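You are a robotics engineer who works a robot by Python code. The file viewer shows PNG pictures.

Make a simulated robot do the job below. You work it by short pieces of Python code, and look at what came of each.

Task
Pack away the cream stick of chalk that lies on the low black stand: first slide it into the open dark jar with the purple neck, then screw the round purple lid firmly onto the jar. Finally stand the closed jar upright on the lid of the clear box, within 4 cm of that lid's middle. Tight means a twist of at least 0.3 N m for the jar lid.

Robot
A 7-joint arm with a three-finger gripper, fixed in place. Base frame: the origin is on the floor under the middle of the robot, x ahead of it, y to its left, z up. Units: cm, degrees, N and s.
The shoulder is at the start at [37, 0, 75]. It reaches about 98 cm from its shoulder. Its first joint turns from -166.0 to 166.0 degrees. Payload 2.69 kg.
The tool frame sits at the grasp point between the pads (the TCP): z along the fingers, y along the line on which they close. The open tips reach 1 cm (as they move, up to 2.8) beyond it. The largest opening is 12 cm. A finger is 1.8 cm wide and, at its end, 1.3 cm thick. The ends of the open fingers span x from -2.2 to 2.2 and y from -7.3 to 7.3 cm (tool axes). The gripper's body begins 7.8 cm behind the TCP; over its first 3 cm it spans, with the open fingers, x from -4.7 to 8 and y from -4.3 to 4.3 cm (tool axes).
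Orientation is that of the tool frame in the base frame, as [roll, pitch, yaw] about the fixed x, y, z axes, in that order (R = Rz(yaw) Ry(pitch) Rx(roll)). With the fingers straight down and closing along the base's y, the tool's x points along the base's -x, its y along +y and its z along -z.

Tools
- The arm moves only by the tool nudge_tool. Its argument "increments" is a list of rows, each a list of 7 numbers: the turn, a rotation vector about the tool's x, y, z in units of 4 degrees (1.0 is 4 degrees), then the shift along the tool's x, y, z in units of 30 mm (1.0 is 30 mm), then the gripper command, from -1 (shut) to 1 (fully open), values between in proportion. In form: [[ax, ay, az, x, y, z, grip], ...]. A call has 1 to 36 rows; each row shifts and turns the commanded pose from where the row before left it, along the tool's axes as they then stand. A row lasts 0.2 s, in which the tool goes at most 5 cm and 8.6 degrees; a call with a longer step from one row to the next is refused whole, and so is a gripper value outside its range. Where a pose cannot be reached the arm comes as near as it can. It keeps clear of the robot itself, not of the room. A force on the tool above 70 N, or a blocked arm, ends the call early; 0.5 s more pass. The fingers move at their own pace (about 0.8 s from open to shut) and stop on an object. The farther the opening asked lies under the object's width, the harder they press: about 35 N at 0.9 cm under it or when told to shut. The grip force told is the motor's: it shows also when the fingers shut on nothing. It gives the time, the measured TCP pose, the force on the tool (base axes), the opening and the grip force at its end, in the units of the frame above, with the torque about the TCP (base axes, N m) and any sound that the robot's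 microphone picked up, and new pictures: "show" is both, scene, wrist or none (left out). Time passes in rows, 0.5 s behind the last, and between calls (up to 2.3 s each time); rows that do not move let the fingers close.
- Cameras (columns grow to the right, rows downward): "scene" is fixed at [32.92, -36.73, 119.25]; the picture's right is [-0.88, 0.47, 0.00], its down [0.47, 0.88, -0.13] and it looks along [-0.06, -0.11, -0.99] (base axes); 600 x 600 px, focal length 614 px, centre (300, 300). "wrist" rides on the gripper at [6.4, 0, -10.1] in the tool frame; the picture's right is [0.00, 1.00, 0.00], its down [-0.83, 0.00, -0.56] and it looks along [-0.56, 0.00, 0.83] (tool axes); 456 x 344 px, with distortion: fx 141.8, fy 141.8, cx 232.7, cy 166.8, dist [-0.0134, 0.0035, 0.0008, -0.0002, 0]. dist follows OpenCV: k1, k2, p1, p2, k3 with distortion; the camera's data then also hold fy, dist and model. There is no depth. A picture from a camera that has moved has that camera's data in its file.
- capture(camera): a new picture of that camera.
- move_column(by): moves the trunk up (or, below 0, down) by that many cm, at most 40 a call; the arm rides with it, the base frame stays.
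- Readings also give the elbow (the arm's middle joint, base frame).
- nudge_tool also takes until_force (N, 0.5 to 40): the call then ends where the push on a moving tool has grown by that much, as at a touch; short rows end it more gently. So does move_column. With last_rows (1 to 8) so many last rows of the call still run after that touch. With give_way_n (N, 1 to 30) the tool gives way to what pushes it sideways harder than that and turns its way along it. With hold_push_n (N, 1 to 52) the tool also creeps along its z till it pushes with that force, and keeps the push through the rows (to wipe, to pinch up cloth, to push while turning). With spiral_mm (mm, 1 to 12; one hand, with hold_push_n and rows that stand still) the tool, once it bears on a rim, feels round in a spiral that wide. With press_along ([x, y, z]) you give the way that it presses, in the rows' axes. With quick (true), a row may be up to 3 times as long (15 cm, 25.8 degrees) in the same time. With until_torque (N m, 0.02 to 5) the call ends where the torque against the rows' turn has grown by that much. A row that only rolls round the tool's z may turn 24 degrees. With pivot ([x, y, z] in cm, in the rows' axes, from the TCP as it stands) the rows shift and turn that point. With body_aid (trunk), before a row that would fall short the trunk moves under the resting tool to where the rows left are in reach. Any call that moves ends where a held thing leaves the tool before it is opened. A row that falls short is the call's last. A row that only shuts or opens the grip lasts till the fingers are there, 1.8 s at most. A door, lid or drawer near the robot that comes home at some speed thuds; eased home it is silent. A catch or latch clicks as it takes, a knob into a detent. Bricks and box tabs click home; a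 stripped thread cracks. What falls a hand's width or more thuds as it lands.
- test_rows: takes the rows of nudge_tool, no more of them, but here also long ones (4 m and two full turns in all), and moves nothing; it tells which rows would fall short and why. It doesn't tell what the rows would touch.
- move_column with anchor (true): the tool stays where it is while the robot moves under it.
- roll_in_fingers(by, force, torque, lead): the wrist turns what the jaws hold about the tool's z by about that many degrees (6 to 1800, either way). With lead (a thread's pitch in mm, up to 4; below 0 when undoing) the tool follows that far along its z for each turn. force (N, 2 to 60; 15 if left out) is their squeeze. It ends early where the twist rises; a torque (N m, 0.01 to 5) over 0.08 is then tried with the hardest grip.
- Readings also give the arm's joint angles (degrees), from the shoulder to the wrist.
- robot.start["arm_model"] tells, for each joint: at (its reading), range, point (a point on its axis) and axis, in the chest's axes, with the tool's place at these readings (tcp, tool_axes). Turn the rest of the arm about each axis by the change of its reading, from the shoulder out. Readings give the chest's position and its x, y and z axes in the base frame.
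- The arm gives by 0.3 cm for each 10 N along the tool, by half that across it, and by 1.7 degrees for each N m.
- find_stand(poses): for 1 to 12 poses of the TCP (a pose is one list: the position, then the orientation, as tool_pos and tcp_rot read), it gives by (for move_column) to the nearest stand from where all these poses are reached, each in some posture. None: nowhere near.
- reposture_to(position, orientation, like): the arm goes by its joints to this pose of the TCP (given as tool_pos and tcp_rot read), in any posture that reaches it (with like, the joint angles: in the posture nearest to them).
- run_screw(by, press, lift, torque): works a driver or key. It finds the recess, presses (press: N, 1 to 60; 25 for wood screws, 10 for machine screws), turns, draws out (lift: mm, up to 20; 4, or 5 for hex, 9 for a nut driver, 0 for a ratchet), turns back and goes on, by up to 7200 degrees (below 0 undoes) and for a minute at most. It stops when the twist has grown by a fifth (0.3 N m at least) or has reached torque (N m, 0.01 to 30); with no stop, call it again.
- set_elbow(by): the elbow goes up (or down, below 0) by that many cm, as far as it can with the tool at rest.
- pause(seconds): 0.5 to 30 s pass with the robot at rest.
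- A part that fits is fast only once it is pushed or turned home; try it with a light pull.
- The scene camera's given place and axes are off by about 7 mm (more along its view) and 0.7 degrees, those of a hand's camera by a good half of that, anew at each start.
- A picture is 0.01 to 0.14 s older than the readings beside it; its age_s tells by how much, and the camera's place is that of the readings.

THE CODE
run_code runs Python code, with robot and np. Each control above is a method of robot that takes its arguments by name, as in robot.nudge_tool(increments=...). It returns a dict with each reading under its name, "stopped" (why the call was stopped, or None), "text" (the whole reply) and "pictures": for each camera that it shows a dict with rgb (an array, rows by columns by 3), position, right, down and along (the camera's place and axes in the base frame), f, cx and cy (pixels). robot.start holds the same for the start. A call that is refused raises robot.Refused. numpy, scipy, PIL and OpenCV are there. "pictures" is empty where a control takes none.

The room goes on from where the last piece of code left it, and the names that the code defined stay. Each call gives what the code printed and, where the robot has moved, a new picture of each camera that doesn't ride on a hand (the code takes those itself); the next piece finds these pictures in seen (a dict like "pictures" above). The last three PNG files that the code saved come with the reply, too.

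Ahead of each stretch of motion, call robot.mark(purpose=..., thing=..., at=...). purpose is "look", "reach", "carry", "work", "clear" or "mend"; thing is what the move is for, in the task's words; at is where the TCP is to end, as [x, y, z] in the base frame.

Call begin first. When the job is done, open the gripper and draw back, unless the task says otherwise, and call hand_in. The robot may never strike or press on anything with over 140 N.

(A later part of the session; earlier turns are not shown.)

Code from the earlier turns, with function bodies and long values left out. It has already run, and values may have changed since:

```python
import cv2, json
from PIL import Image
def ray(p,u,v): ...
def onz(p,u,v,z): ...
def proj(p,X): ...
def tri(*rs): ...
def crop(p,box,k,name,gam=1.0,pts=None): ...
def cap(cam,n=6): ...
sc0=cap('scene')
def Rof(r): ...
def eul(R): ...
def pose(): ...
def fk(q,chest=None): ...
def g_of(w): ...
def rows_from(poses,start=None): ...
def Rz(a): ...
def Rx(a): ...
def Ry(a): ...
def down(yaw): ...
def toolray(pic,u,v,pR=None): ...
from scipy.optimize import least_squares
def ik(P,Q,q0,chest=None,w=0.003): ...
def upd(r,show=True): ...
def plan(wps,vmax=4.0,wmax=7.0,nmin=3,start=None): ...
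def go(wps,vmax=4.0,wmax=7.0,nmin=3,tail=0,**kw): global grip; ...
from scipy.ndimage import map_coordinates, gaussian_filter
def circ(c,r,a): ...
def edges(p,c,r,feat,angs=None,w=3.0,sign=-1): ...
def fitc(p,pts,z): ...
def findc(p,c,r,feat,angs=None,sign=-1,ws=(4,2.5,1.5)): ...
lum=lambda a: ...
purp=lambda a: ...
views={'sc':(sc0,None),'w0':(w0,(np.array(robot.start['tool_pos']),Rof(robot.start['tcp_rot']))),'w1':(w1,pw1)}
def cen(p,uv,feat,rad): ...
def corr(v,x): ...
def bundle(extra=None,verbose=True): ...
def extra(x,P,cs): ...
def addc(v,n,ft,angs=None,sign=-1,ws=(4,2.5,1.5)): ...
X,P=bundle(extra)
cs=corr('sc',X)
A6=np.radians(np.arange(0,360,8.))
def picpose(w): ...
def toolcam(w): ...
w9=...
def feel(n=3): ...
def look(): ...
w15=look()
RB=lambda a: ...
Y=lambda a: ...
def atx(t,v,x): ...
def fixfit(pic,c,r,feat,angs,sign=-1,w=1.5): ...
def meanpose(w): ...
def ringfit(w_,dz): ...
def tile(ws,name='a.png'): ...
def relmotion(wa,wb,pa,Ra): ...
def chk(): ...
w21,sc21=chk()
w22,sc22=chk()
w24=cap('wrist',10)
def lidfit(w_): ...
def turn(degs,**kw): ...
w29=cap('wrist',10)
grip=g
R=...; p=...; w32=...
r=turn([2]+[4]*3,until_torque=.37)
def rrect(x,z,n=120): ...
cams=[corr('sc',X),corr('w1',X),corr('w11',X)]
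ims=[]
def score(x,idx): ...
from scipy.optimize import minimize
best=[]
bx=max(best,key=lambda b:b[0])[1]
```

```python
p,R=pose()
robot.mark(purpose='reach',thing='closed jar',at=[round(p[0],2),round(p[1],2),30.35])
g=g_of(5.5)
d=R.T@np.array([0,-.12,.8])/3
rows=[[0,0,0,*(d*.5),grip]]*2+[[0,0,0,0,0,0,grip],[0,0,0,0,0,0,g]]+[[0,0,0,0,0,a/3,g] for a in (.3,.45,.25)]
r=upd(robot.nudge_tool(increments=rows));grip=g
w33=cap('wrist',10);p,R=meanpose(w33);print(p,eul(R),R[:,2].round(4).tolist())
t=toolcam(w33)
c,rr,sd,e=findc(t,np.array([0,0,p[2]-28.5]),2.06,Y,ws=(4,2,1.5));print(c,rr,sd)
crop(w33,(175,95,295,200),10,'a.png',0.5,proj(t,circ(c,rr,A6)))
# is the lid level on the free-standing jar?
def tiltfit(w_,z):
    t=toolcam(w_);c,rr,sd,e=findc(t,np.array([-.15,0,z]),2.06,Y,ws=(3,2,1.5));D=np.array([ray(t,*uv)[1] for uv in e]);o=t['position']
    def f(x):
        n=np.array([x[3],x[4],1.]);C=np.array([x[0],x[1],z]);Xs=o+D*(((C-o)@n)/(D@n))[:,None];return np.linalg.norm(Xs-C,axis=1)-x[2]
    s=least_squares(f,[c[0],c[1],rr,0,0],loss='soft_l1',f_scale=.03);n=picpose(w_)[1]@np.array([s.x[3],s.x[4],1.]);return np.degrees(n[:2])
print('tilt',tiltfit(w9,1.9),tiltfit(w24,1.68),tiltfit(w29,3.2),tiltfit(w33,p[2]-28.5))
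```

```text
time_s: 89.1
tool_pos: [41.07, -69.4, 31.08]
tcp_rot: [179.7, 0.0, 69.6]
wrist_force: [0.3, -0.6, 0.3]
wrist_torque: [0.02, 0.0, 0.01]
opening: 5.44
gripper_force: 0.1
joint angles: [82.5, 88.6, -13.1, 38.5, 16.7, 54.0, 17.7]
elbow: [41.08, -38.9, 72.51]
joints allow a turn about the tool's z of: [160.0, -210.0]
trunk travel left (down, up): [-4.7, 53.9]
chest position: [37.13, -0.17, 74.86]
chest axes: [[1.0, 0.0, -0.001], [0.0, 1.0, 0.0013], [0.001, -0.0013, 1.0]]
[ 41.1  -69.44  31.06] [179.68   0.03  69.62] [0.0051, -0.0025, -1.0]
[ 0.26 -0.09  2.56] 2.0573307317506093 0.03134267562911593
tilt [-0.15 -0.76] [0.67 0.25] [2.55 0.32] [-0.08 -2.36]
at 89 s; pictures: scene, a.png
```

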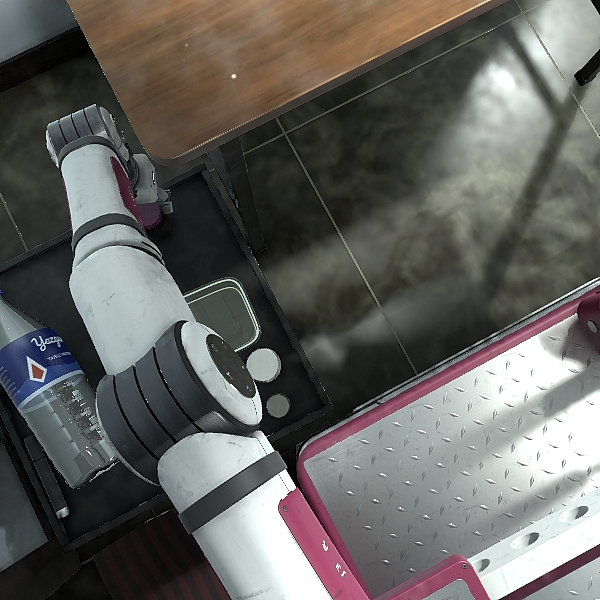

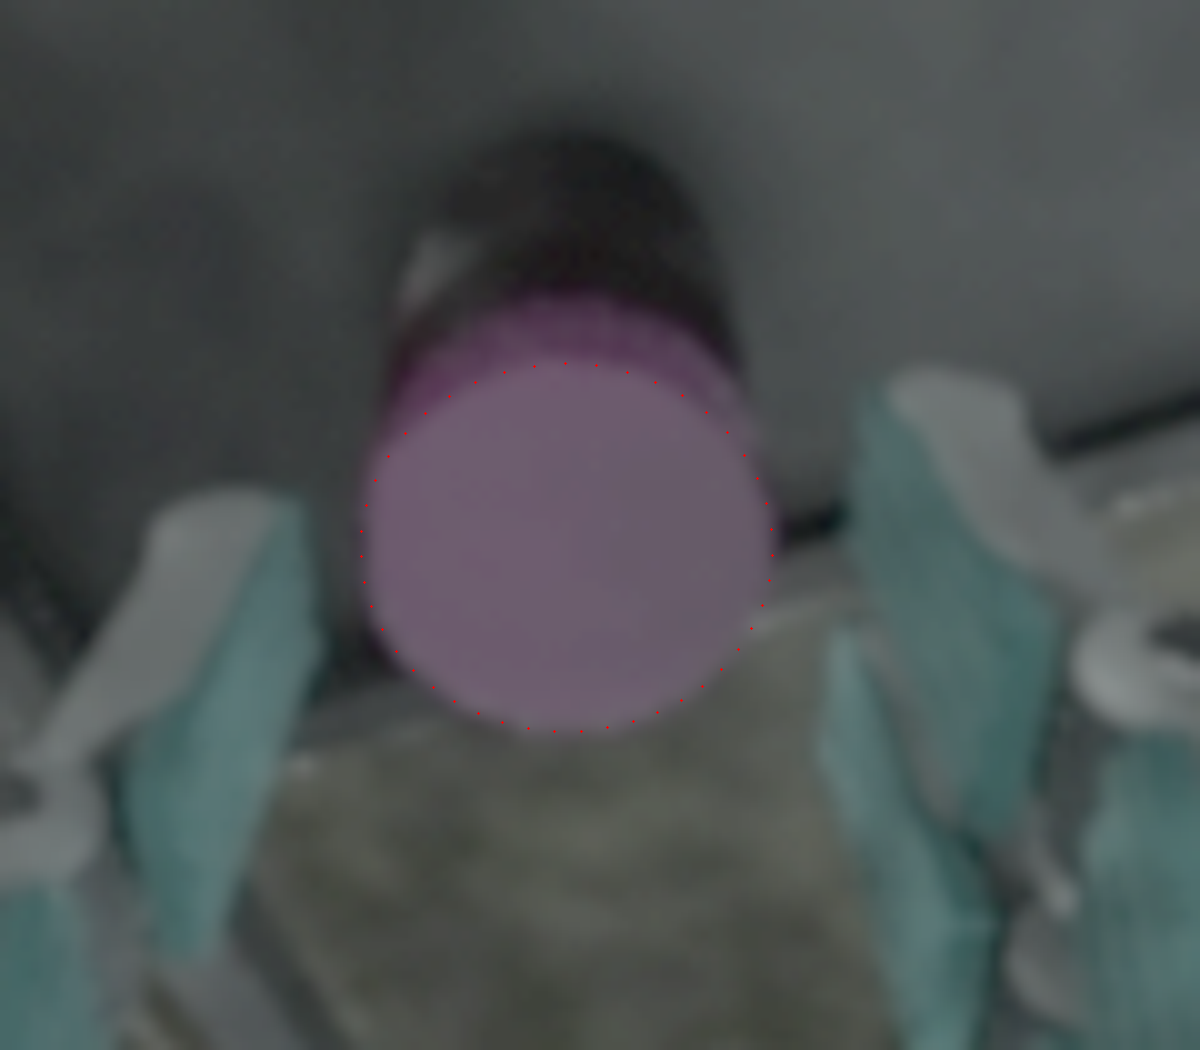

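```python
rows=[[0,0,0,.22*a/3,-.08*a/3,.8*a/3,g_of(w_)] for a,w_ in ((.55,5.2),(.45,4.8))]+[[0,0,0,0,0,0,g_of(4.4)],[0,0,0,0,0,0,-1]]
r=upd(robot.nudge_tool(increments=rows));grip=-1
w34=cap('wrist',6);lidfit(w34);p,R=meanpose(w34);zg=p[2];print(p)
if 3.9<r['opening']<4.3 and np.linalg.norm(r['mean force'])<3:
    robot.mark(purpose='carry',thing='closed jar',at=[41.2,-50.2,round(zg+5.2,2)])
    p,R=pose()
    r=go([(p+[.3,1.2,3.5],R,-1),([42,-62,zg+7.2],R,-1),([41.4,-53,zg+7.4],R,-1),([41.2,-50.2,zg+6.6],R,-1)],vmax=3)
    w35=cap('wrist',6);sc35=cap('scene',4);lidfit(w35)
    crop(w35,(0,0,456,344),3,'a.png',.55);tile([w34,w35],'b.png')
    r=upd(robot.pause(seconds=.5),False);print(r['mean force'])
```

```text
time_s: 91.0
tool_pos: [41.23, -69.36, 30.13]
tcp_rot: [179.7, -0.1, 69.6]
wrist_force: [0.1, 0.1, 0.8]
mean force: [-0.05, 0.32, 0.24]
wrist_torque: [0.01, 0.0, 0.01]
opening: 4.02
gripper_force: 34.0
joint angles: [82.5, 89.7, -13.1, 37.6, 16.8, 53.9, 17.8]
elbow: [41.22, -39.04, 71.11]
joints allow a turn about the tool's z of: [160.0, -210.0]
trunk travel left (down, up): [-4.7, 53.9]
chest position: [37.12, -0.16, 74.86]
chest axes: [[1.0, 0.0, -0.001], [0.0, 1.0, 0.0013], [0.001, -0.0013, 1.0]]
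lid [-0.084, 0.009, 1.9] 2.098 0.03
[ 41.17 -69.34  30.1 ]
time_s: 93.4
tool_pos: [41.1, -50.16, 36.87]
tcp_rot: [179.7, -0.1, 69.6]
wrist_force: [0.9, -0.8, -0.1]
wrist_torque: [-0.01, 0.0, -0.03]
opening: 4.02
gripper_force: 34.7
joint angles: [79.9, 58.7, -7.2, 102.9, 19.9, 19.6, 7.9]
elbow: [42.93, -35.16, 92.19]
joints allow a turn about the tool's z of: [200.0, -250.0]
trunk travel left (down, up): [-4.7, 53.9]
chest position: [37.13, -0.14, 74.86]
chest axes: [[1.0, 0.0, -0.001], [0.0, 1.0, 0.001], [0.001, -0.001, 1.0]]
lid [-0.099, 0.033, 1.9] 2.093 0.04
[0.01, 0.24, -0.57]
at 94 s; pictures: scene, a.png, b.png
```

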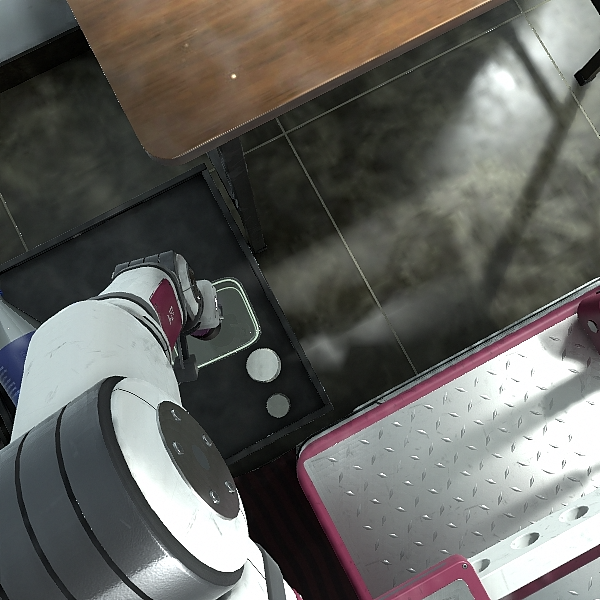

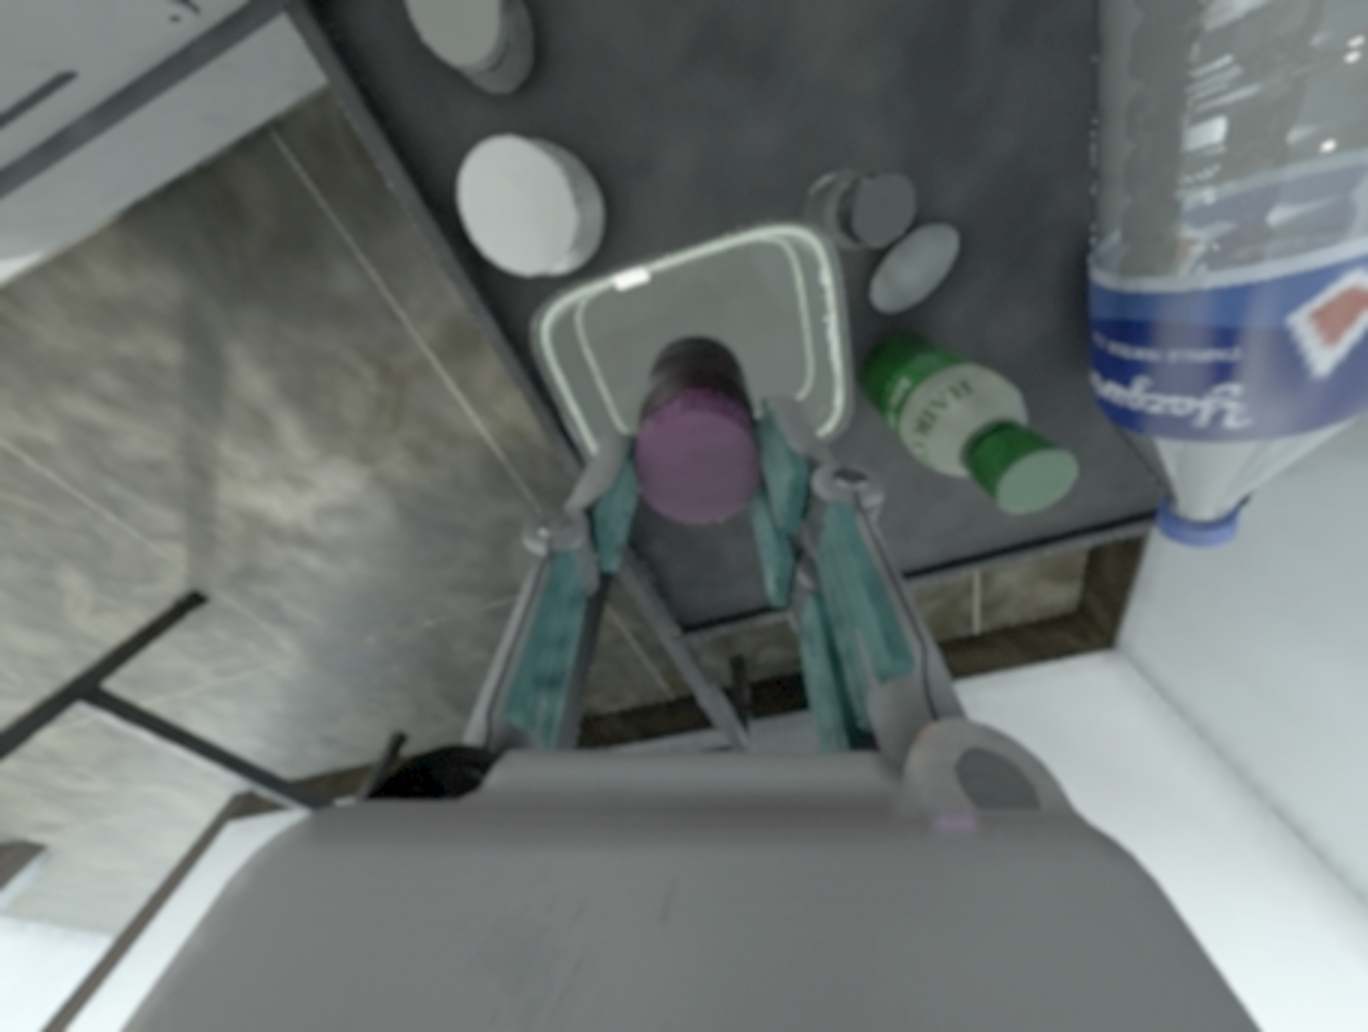

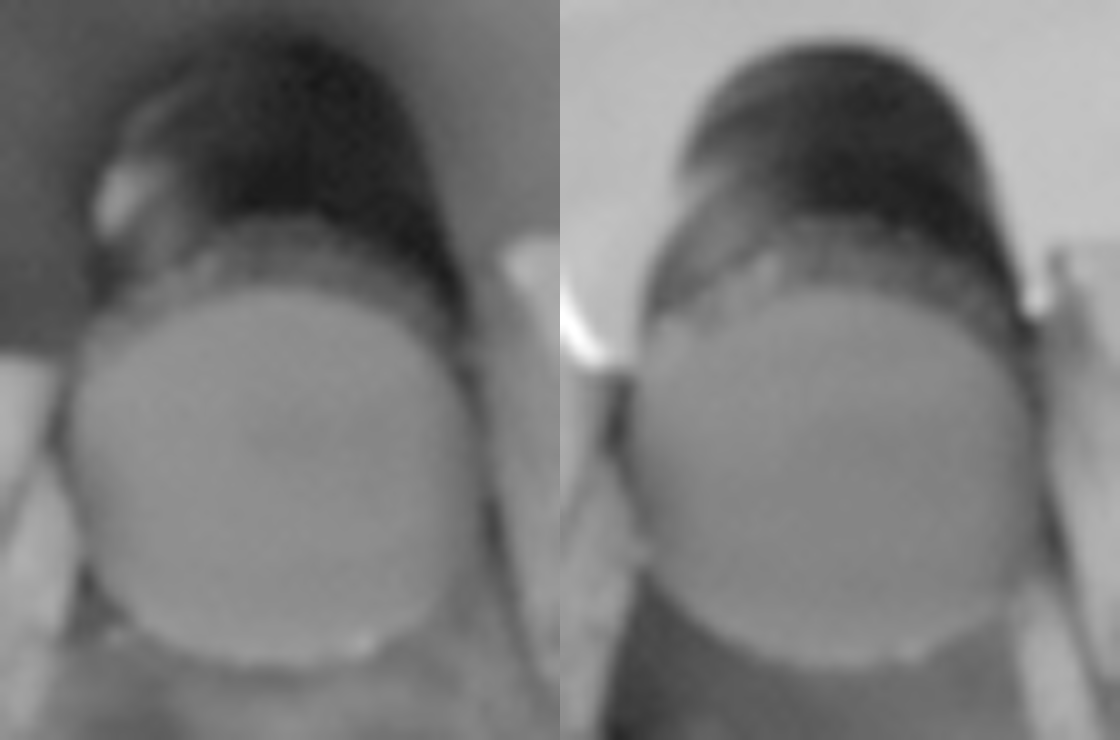

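```python
rows=[[0,0,0,0,0,d/3,-1] for d in [.25,.35,.25]+[.15]*10]
r=upd(robot.nudge_tool(increments=rows,until_force=2.5))
w36=cap('wrist',6);crop(w36,(140,50,330,220),7,'a.png',.6)
```

```text
time_s: 95.8
tool_pos: [41.14, -50.04, 35.74]
tcp_rot: [179.7, -0.1, 69.6]
wrist_force: [0.6, -0.1, -0.3]
wrist_torque: [0.0, -0.01, 0.01]
opening: 4.02
gripper_force: 34.1
joint angles: [80.1, 60.2, -6.9, 102.2, 20.1, 18.9, 7.7]
elbow: [42.67, -35.34, 91.39]
joints allow a turn about the tool's z of: [200.0, -250.0]
trunk travel left (down, up): [-4.7, 53.9]
chest position: [37.13, -0.14, 74.86]
chest axes: [[1.0, 0.0, -0.001], [0.0, 1.0, 0.001], [0.001, -0.001, 1.0]]
stopped in row 7: the force on the tool changed by as much as was asked; the commanded pose now lies on the row's line, as far along as the tool got
at 96 s; pictures: scene, a.png
```

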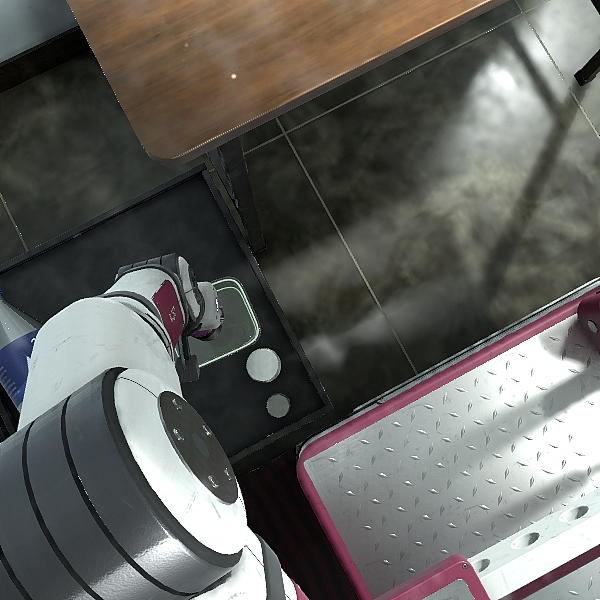

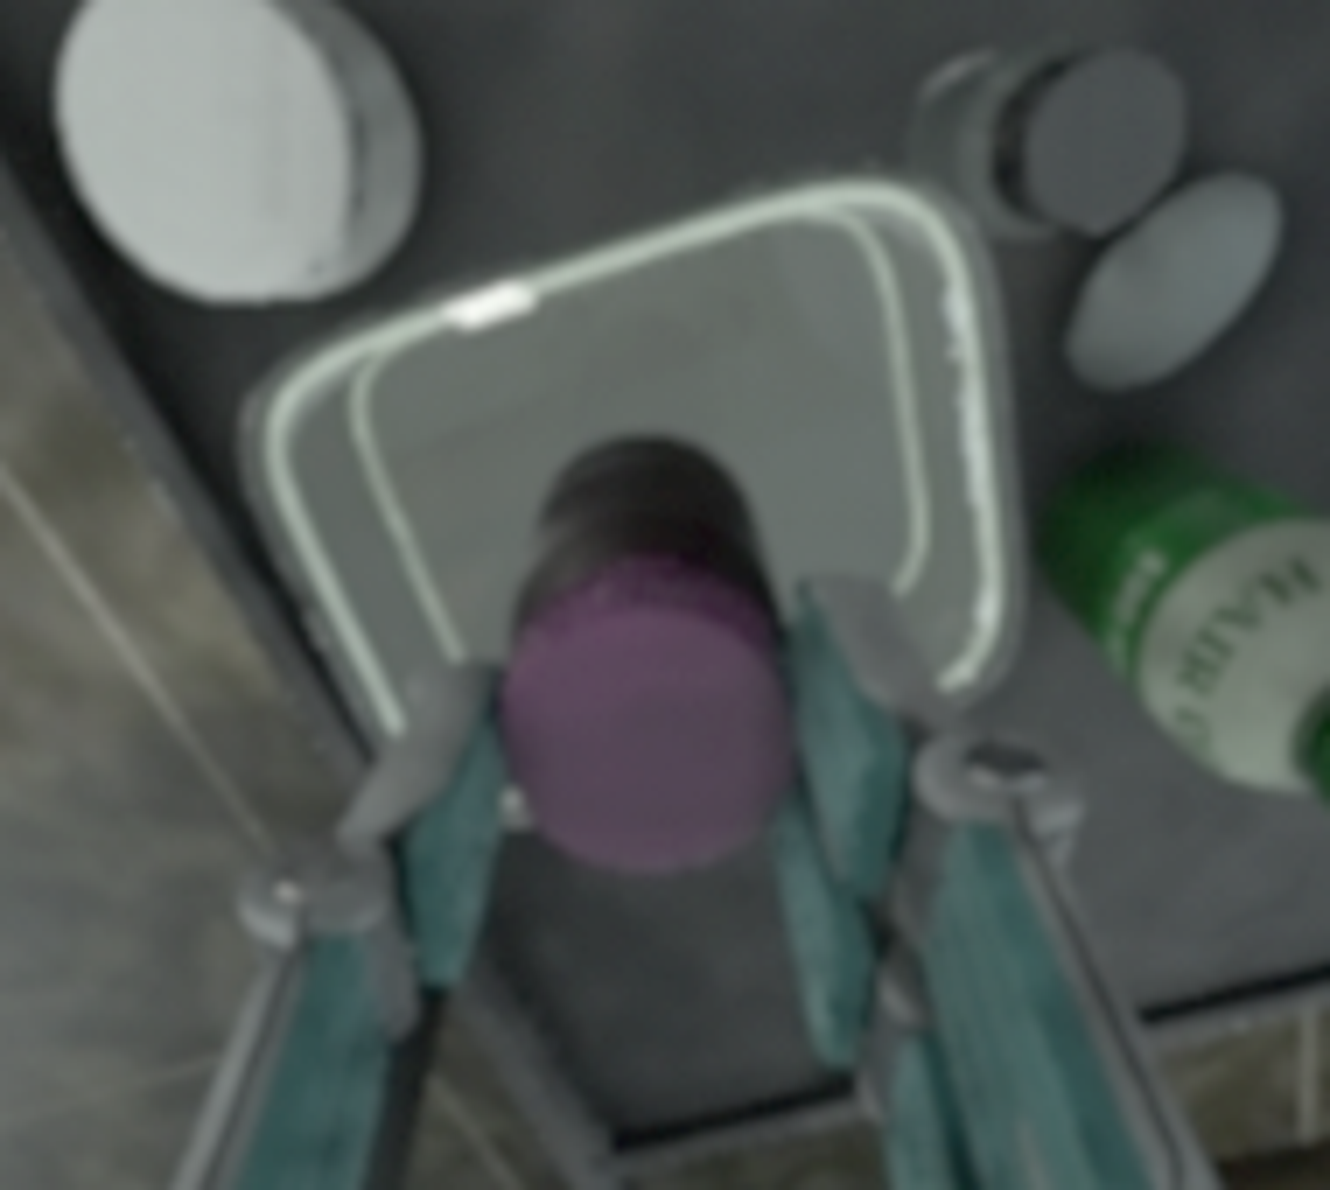

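```python
p,R=pose()
robot.mark(purpose='clear',thing='closed jar',at=[49,-41,45])
grip=g_of(6.5)
rows=[[0,0,0,0,0,0,g_of(4.8)],[0,0,0,0,0,0,grip]]+plan([(p+[0,0,4],R,g_of(8.5)),([49,-41,45],R,1.0)],vmax=3)
print(robot.test_rows(increments=rows)['text'])
r=upd(robot.nudge_tool(increments=rows));grip=1
w37=cap('wrist',10);sc37=cap('scene',8)
views['w37']=(w37,pose());c37=corr('w37',X)
c,rr,sd,e=findc(c37,np.array([41.15,-50.1,34.2]),2.06,Y);print('lid',c,rr,'box middle',bx[:2])
u,v=proj(c37,[41.15,-50.1,31])[0].astype(int)
crop(w37,(0,0,456,344),3,'a.png',.55);crop(w37,(max(0,u-45),max(0,v-40),max(0,u-45)+90,max(0,v-40)+80),12,'c.png',.5)
Image.fromarray(np.hstack([cv2.resize(((s_['rgb'][150:560,0:345]/255.)**.6*255).astype(np.uint8),None,fx=2.2,fy=2.2,interpolation=cv2.INTER_CUBIC) for s_ in (sc0,sc37)])).save('b.png')
```

```text
every row is in reach
time_s: 98.9
tool_pos: [48.98, -40.81, 44.7]
tcp_rot: [179.6, 0.1, 69.7]
wrist_force: [-1.0, -0.3, 0.9]
wrist_torque: [0.01, 0.02, -0.02]
opening: 11.76
gripper_force: 0.0
joint angles: [66.6, 43.2, -8.5, 122.0, 22.7, 15.9, 15.6]
elbow: [48.21, -27.27, 101.07]
joints allow a turn about the tool's z of: [200.0, -270.0]
trunk travel left (down, up): [-4.7, 53.9]
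chest position: [37.13, -0.13, 74.85]
chest axes: [[1.0, 0.0, -0.0011], [0.0, 1.0, 0.0007], [0.0011, -0.0007, 1.0]]
lid [ 40.37 -49.62  34.2 ] 2.083257047864062 box middle [ 41.37 -50.15]
at 99 s; pictures: scene, a.png, c.png, b.png
```

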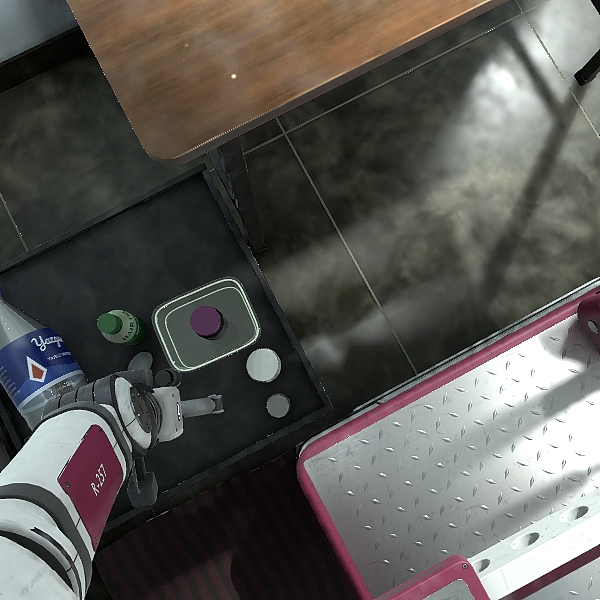

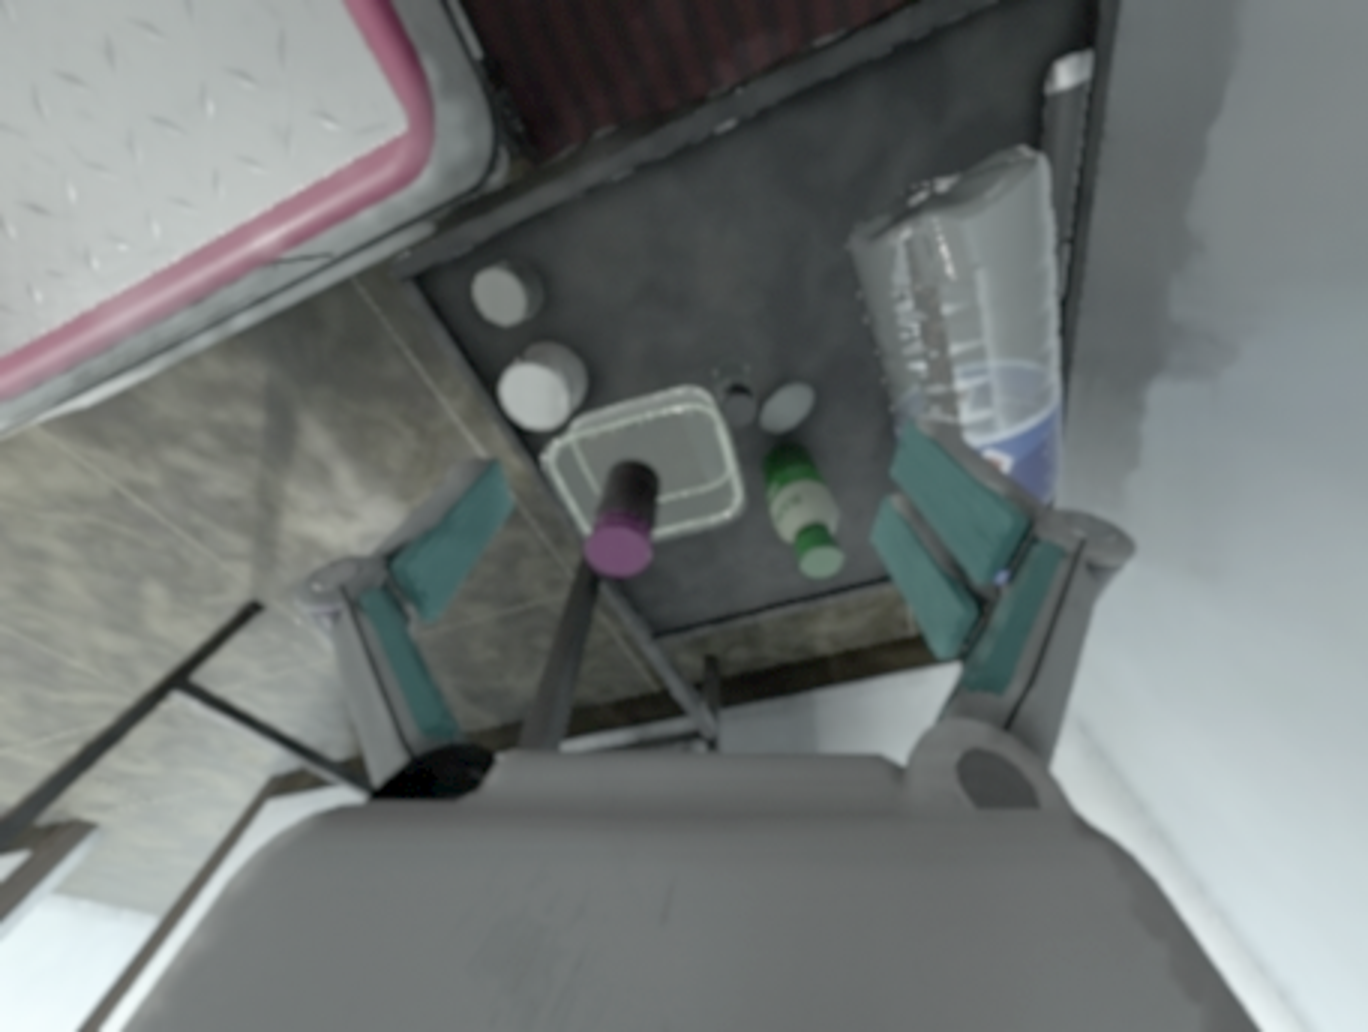

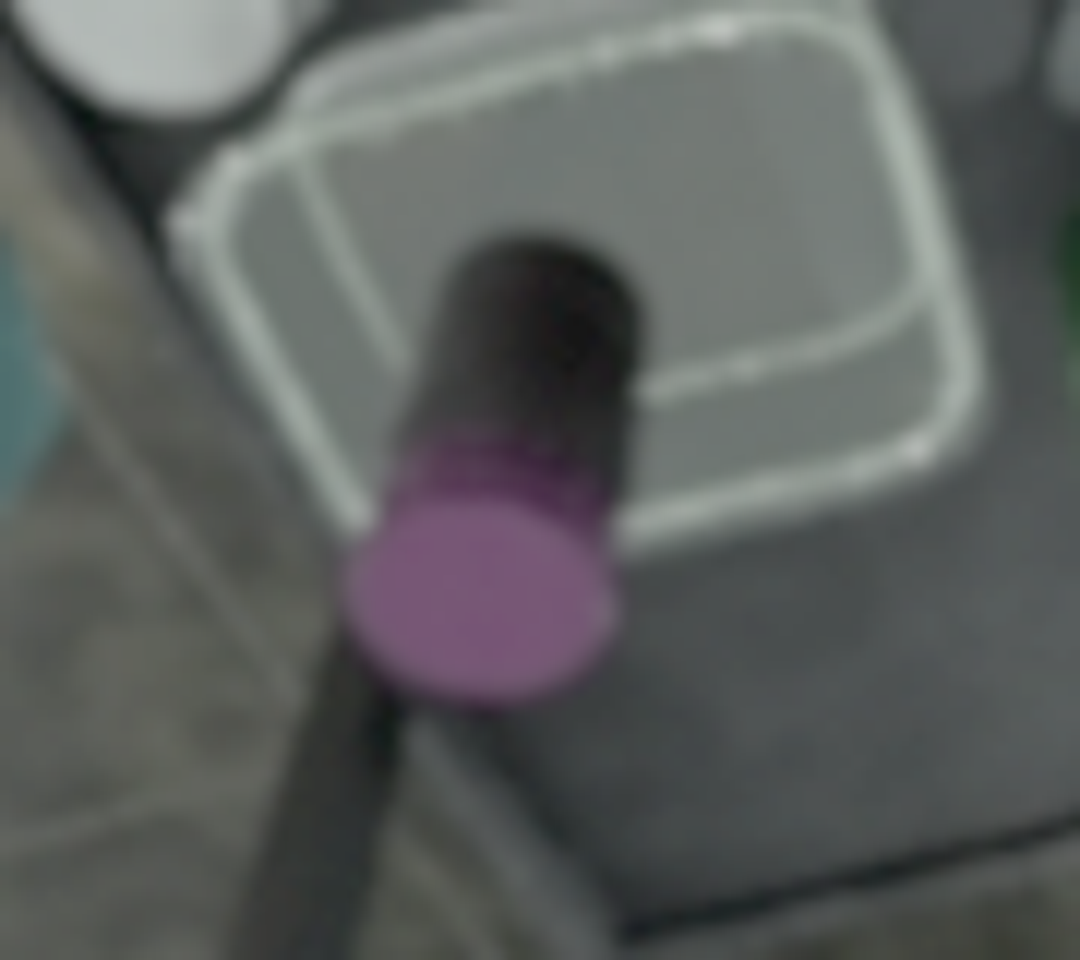

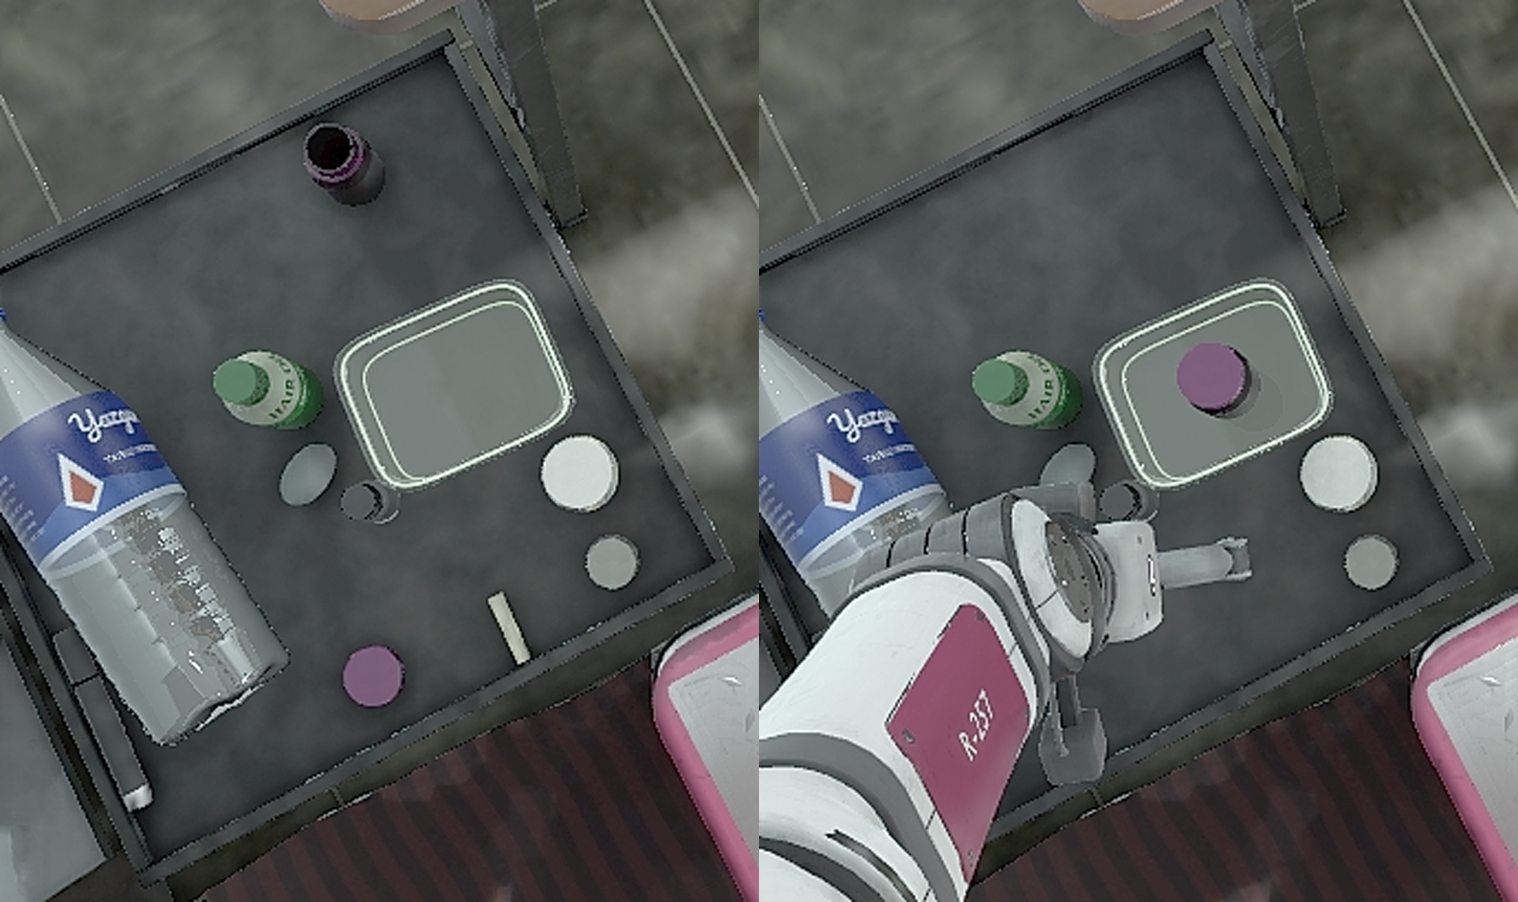

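```python
def where():
    s_=cap('scene',4);q=dict(cs);q['rgb']=s_['rgb']
    c,rr,sd,e=findc(q,onz(q,206,321,34.2),2.06,RB)
    I=np.sqrt(Y(s_['rgb'].astype(float)));ims[0]=gaussian_filter(I,.9)-gaussian_filter(I,3.5)
    f=minimize(lambda x:-score(np.r_[x[:2],bx[2:5],x[2],bx[6]],[0]),bx[[0,1,5]],method='Nelder-Mead',options=dict(initial_simplex=bx[[0,1,5]]+np.vstack([np.zeros(3),np.diag([.1,.1,1])])))
    print('jar lid',c,round(rr,2),'box',f.x,'off',round(np.linalg.norm(c[:2]-f.x[:2]),2))
where()
for _ in range(2):
    r=upd(robot.pause(seconds=1.5),False);where()
print(r['text'])
w38=cap('wrist',10);crop(w38,(max(0,u-45),max(0,v-40),max(0,u-45)+90,max(0,v-40)+80),12,'c.png',.5)
```

```text
jar lid [ 40.42 -49.43  34.2 ] 2.1 box [ 41.37 -50.15  -4.03] off 1.19
jar lid [ 40.42 -49.43  34.2 ] 2.1 box [ 41.37 -50.15  -4.03] off 1.19
jar lid [ 40.42 -49.43  34.2 ] 2.1 box [ 41.37 -50.15  -4.03] off 1.19
time_s: 101.9
tool_pos: [48.98, -40.84, 44.7]
tcp_rot: [179.5, 0.0, 69.7]
wrist_force: [0.2, 1.2, -0.2]
mean force: [0.05, -0.08, -0.2]
wrist_torque: [0.01, -0.01, 0.02]
opening: 11.76
gripper_force: 0.1
joint angles: [66.7, 43.2, -8.5, 121.9, 22.7, 16.0, 15.6]
elbow: [48.21, -27.27, 101.07]
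trunk travel left (down, up): [-4.7, 53.9]
chest position: [37.13, -0.13, 74.85]
chest axes: [[1.0, 0.0, -0.0011], [0.0, 1.0, 0.0007], [0.0011, -0.0007, 1.0]]
at 102 s; pictures: scene, c.png
```

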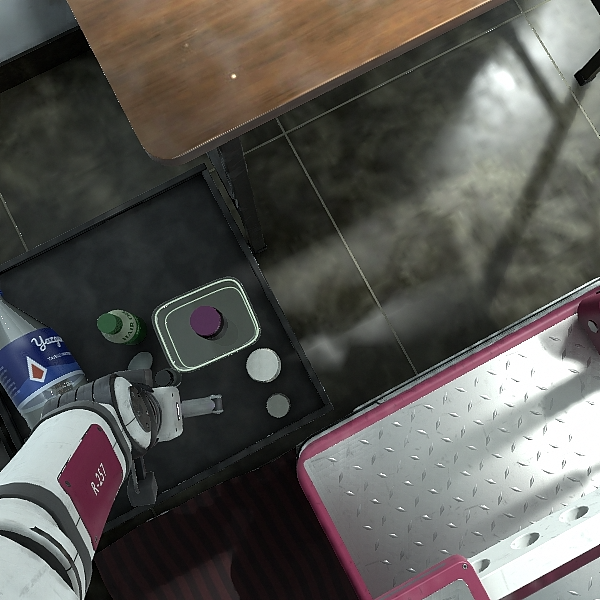

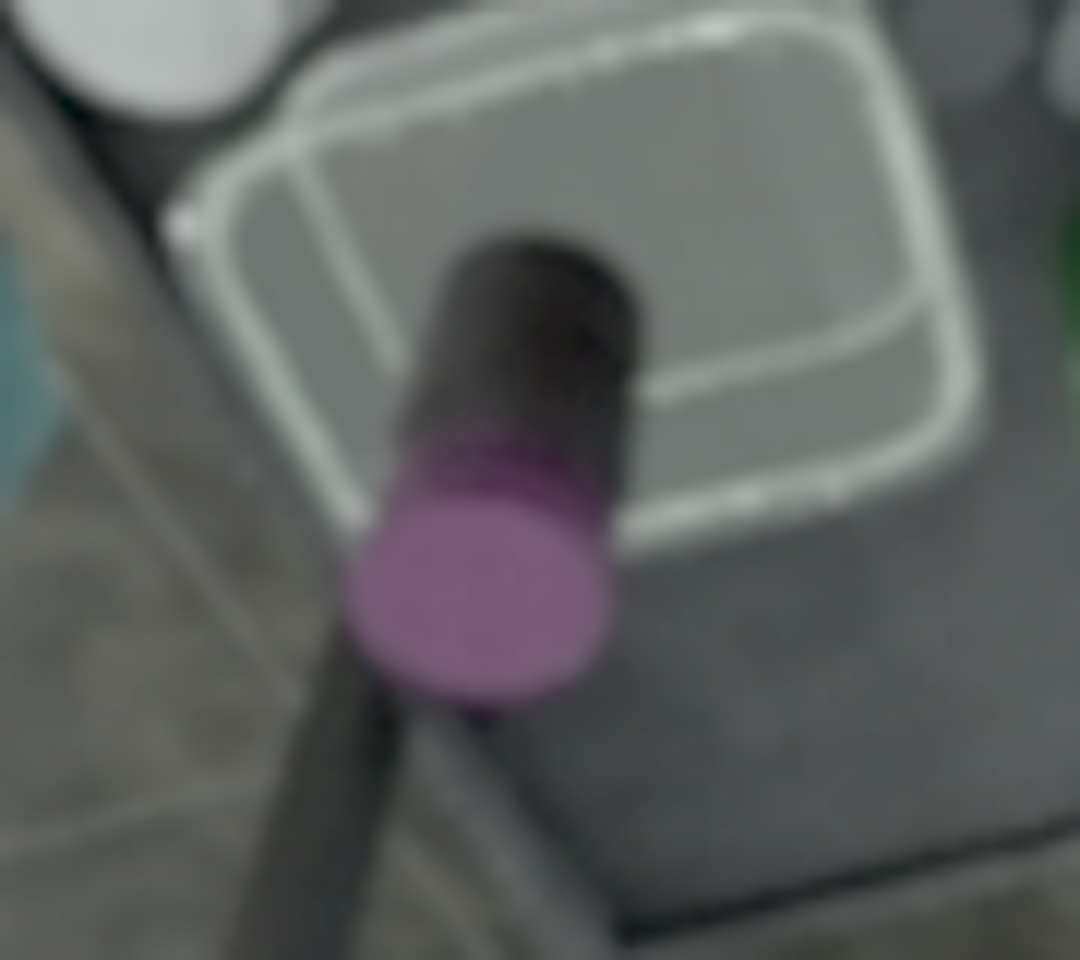

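```python
views['w38']=(w38,pose());c38=corr('w38',X)
c,rr,sd,e=findc(c38,np.array([40.4,-49.6,34.2]),2.06,Y);print('top',c,rr)
b=np.array([c[0],c[1],25.6])
for _ in range(3):
    e=edges(c38,b,2.1,Y,np.arange(-15,126,5.),2.5,1);Xs=np.array([onz(c38,*uv,25.6)[:2] for uv in e])
    f=least_squares(lambda x:np.linalg.norm(Xs-x,axis=1)-2.1,b[:2]);b[:2]=f.x
print('base',b,np.std(f.fun),'lean deg',np.degrees(np.linalg.norm(b[:2]-c[:2])/8.6))
crop(w38,(max(0,u-45),max(0,v-40),max(0,u-45)+90,max(0,v-40)+80),12,'c.png',.5,list(proj(c38,circ([c[0],c[1],25.6],2.1,A6)))+list(proj(c38,circ(c,rr,A6))))
```

```text
top [ 40.39 -49.61  34.2 ] 2.0723701464699342
base [ 40.35 -49.65  25.6 ] 0.02279680234826147 lean deg 0.36309876262794594
at 102 s; pictures: c.png
```

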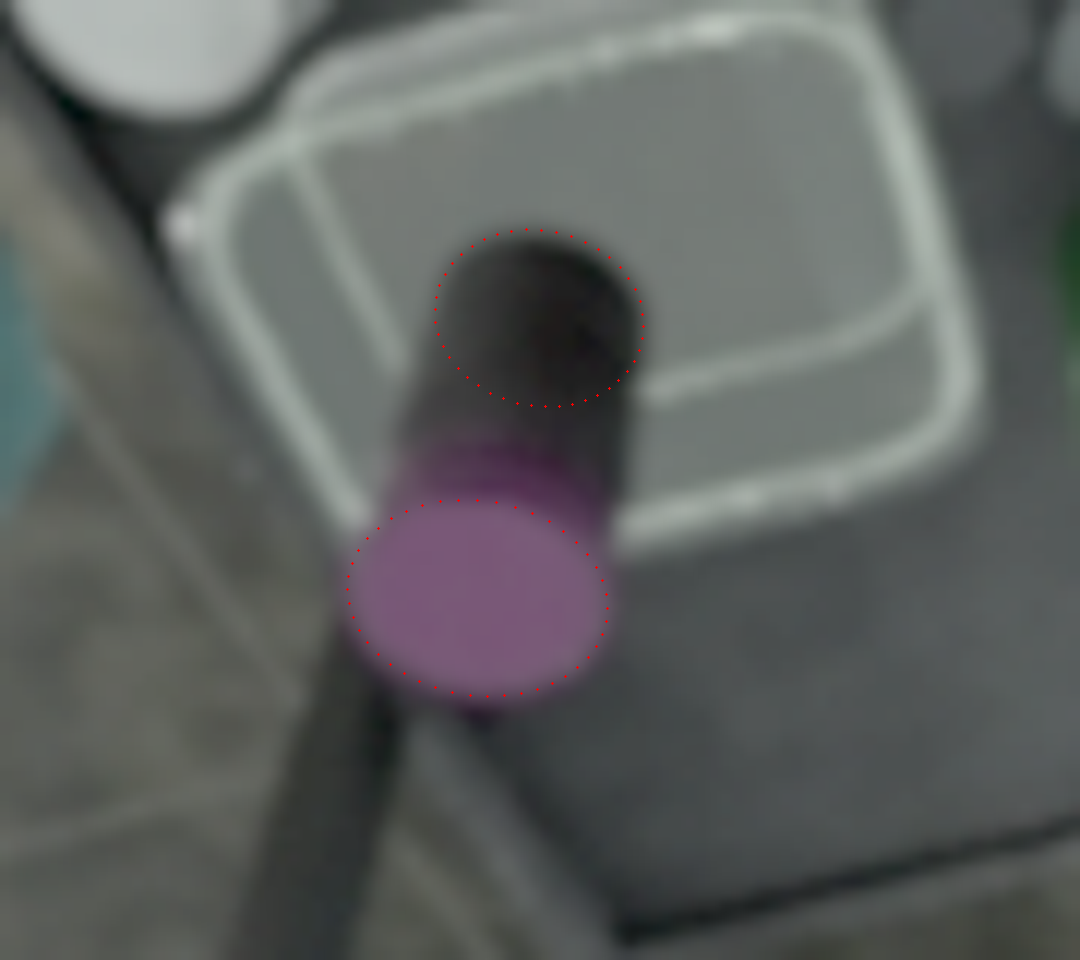

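Request:
hand_in()

```text
Handed in.
```

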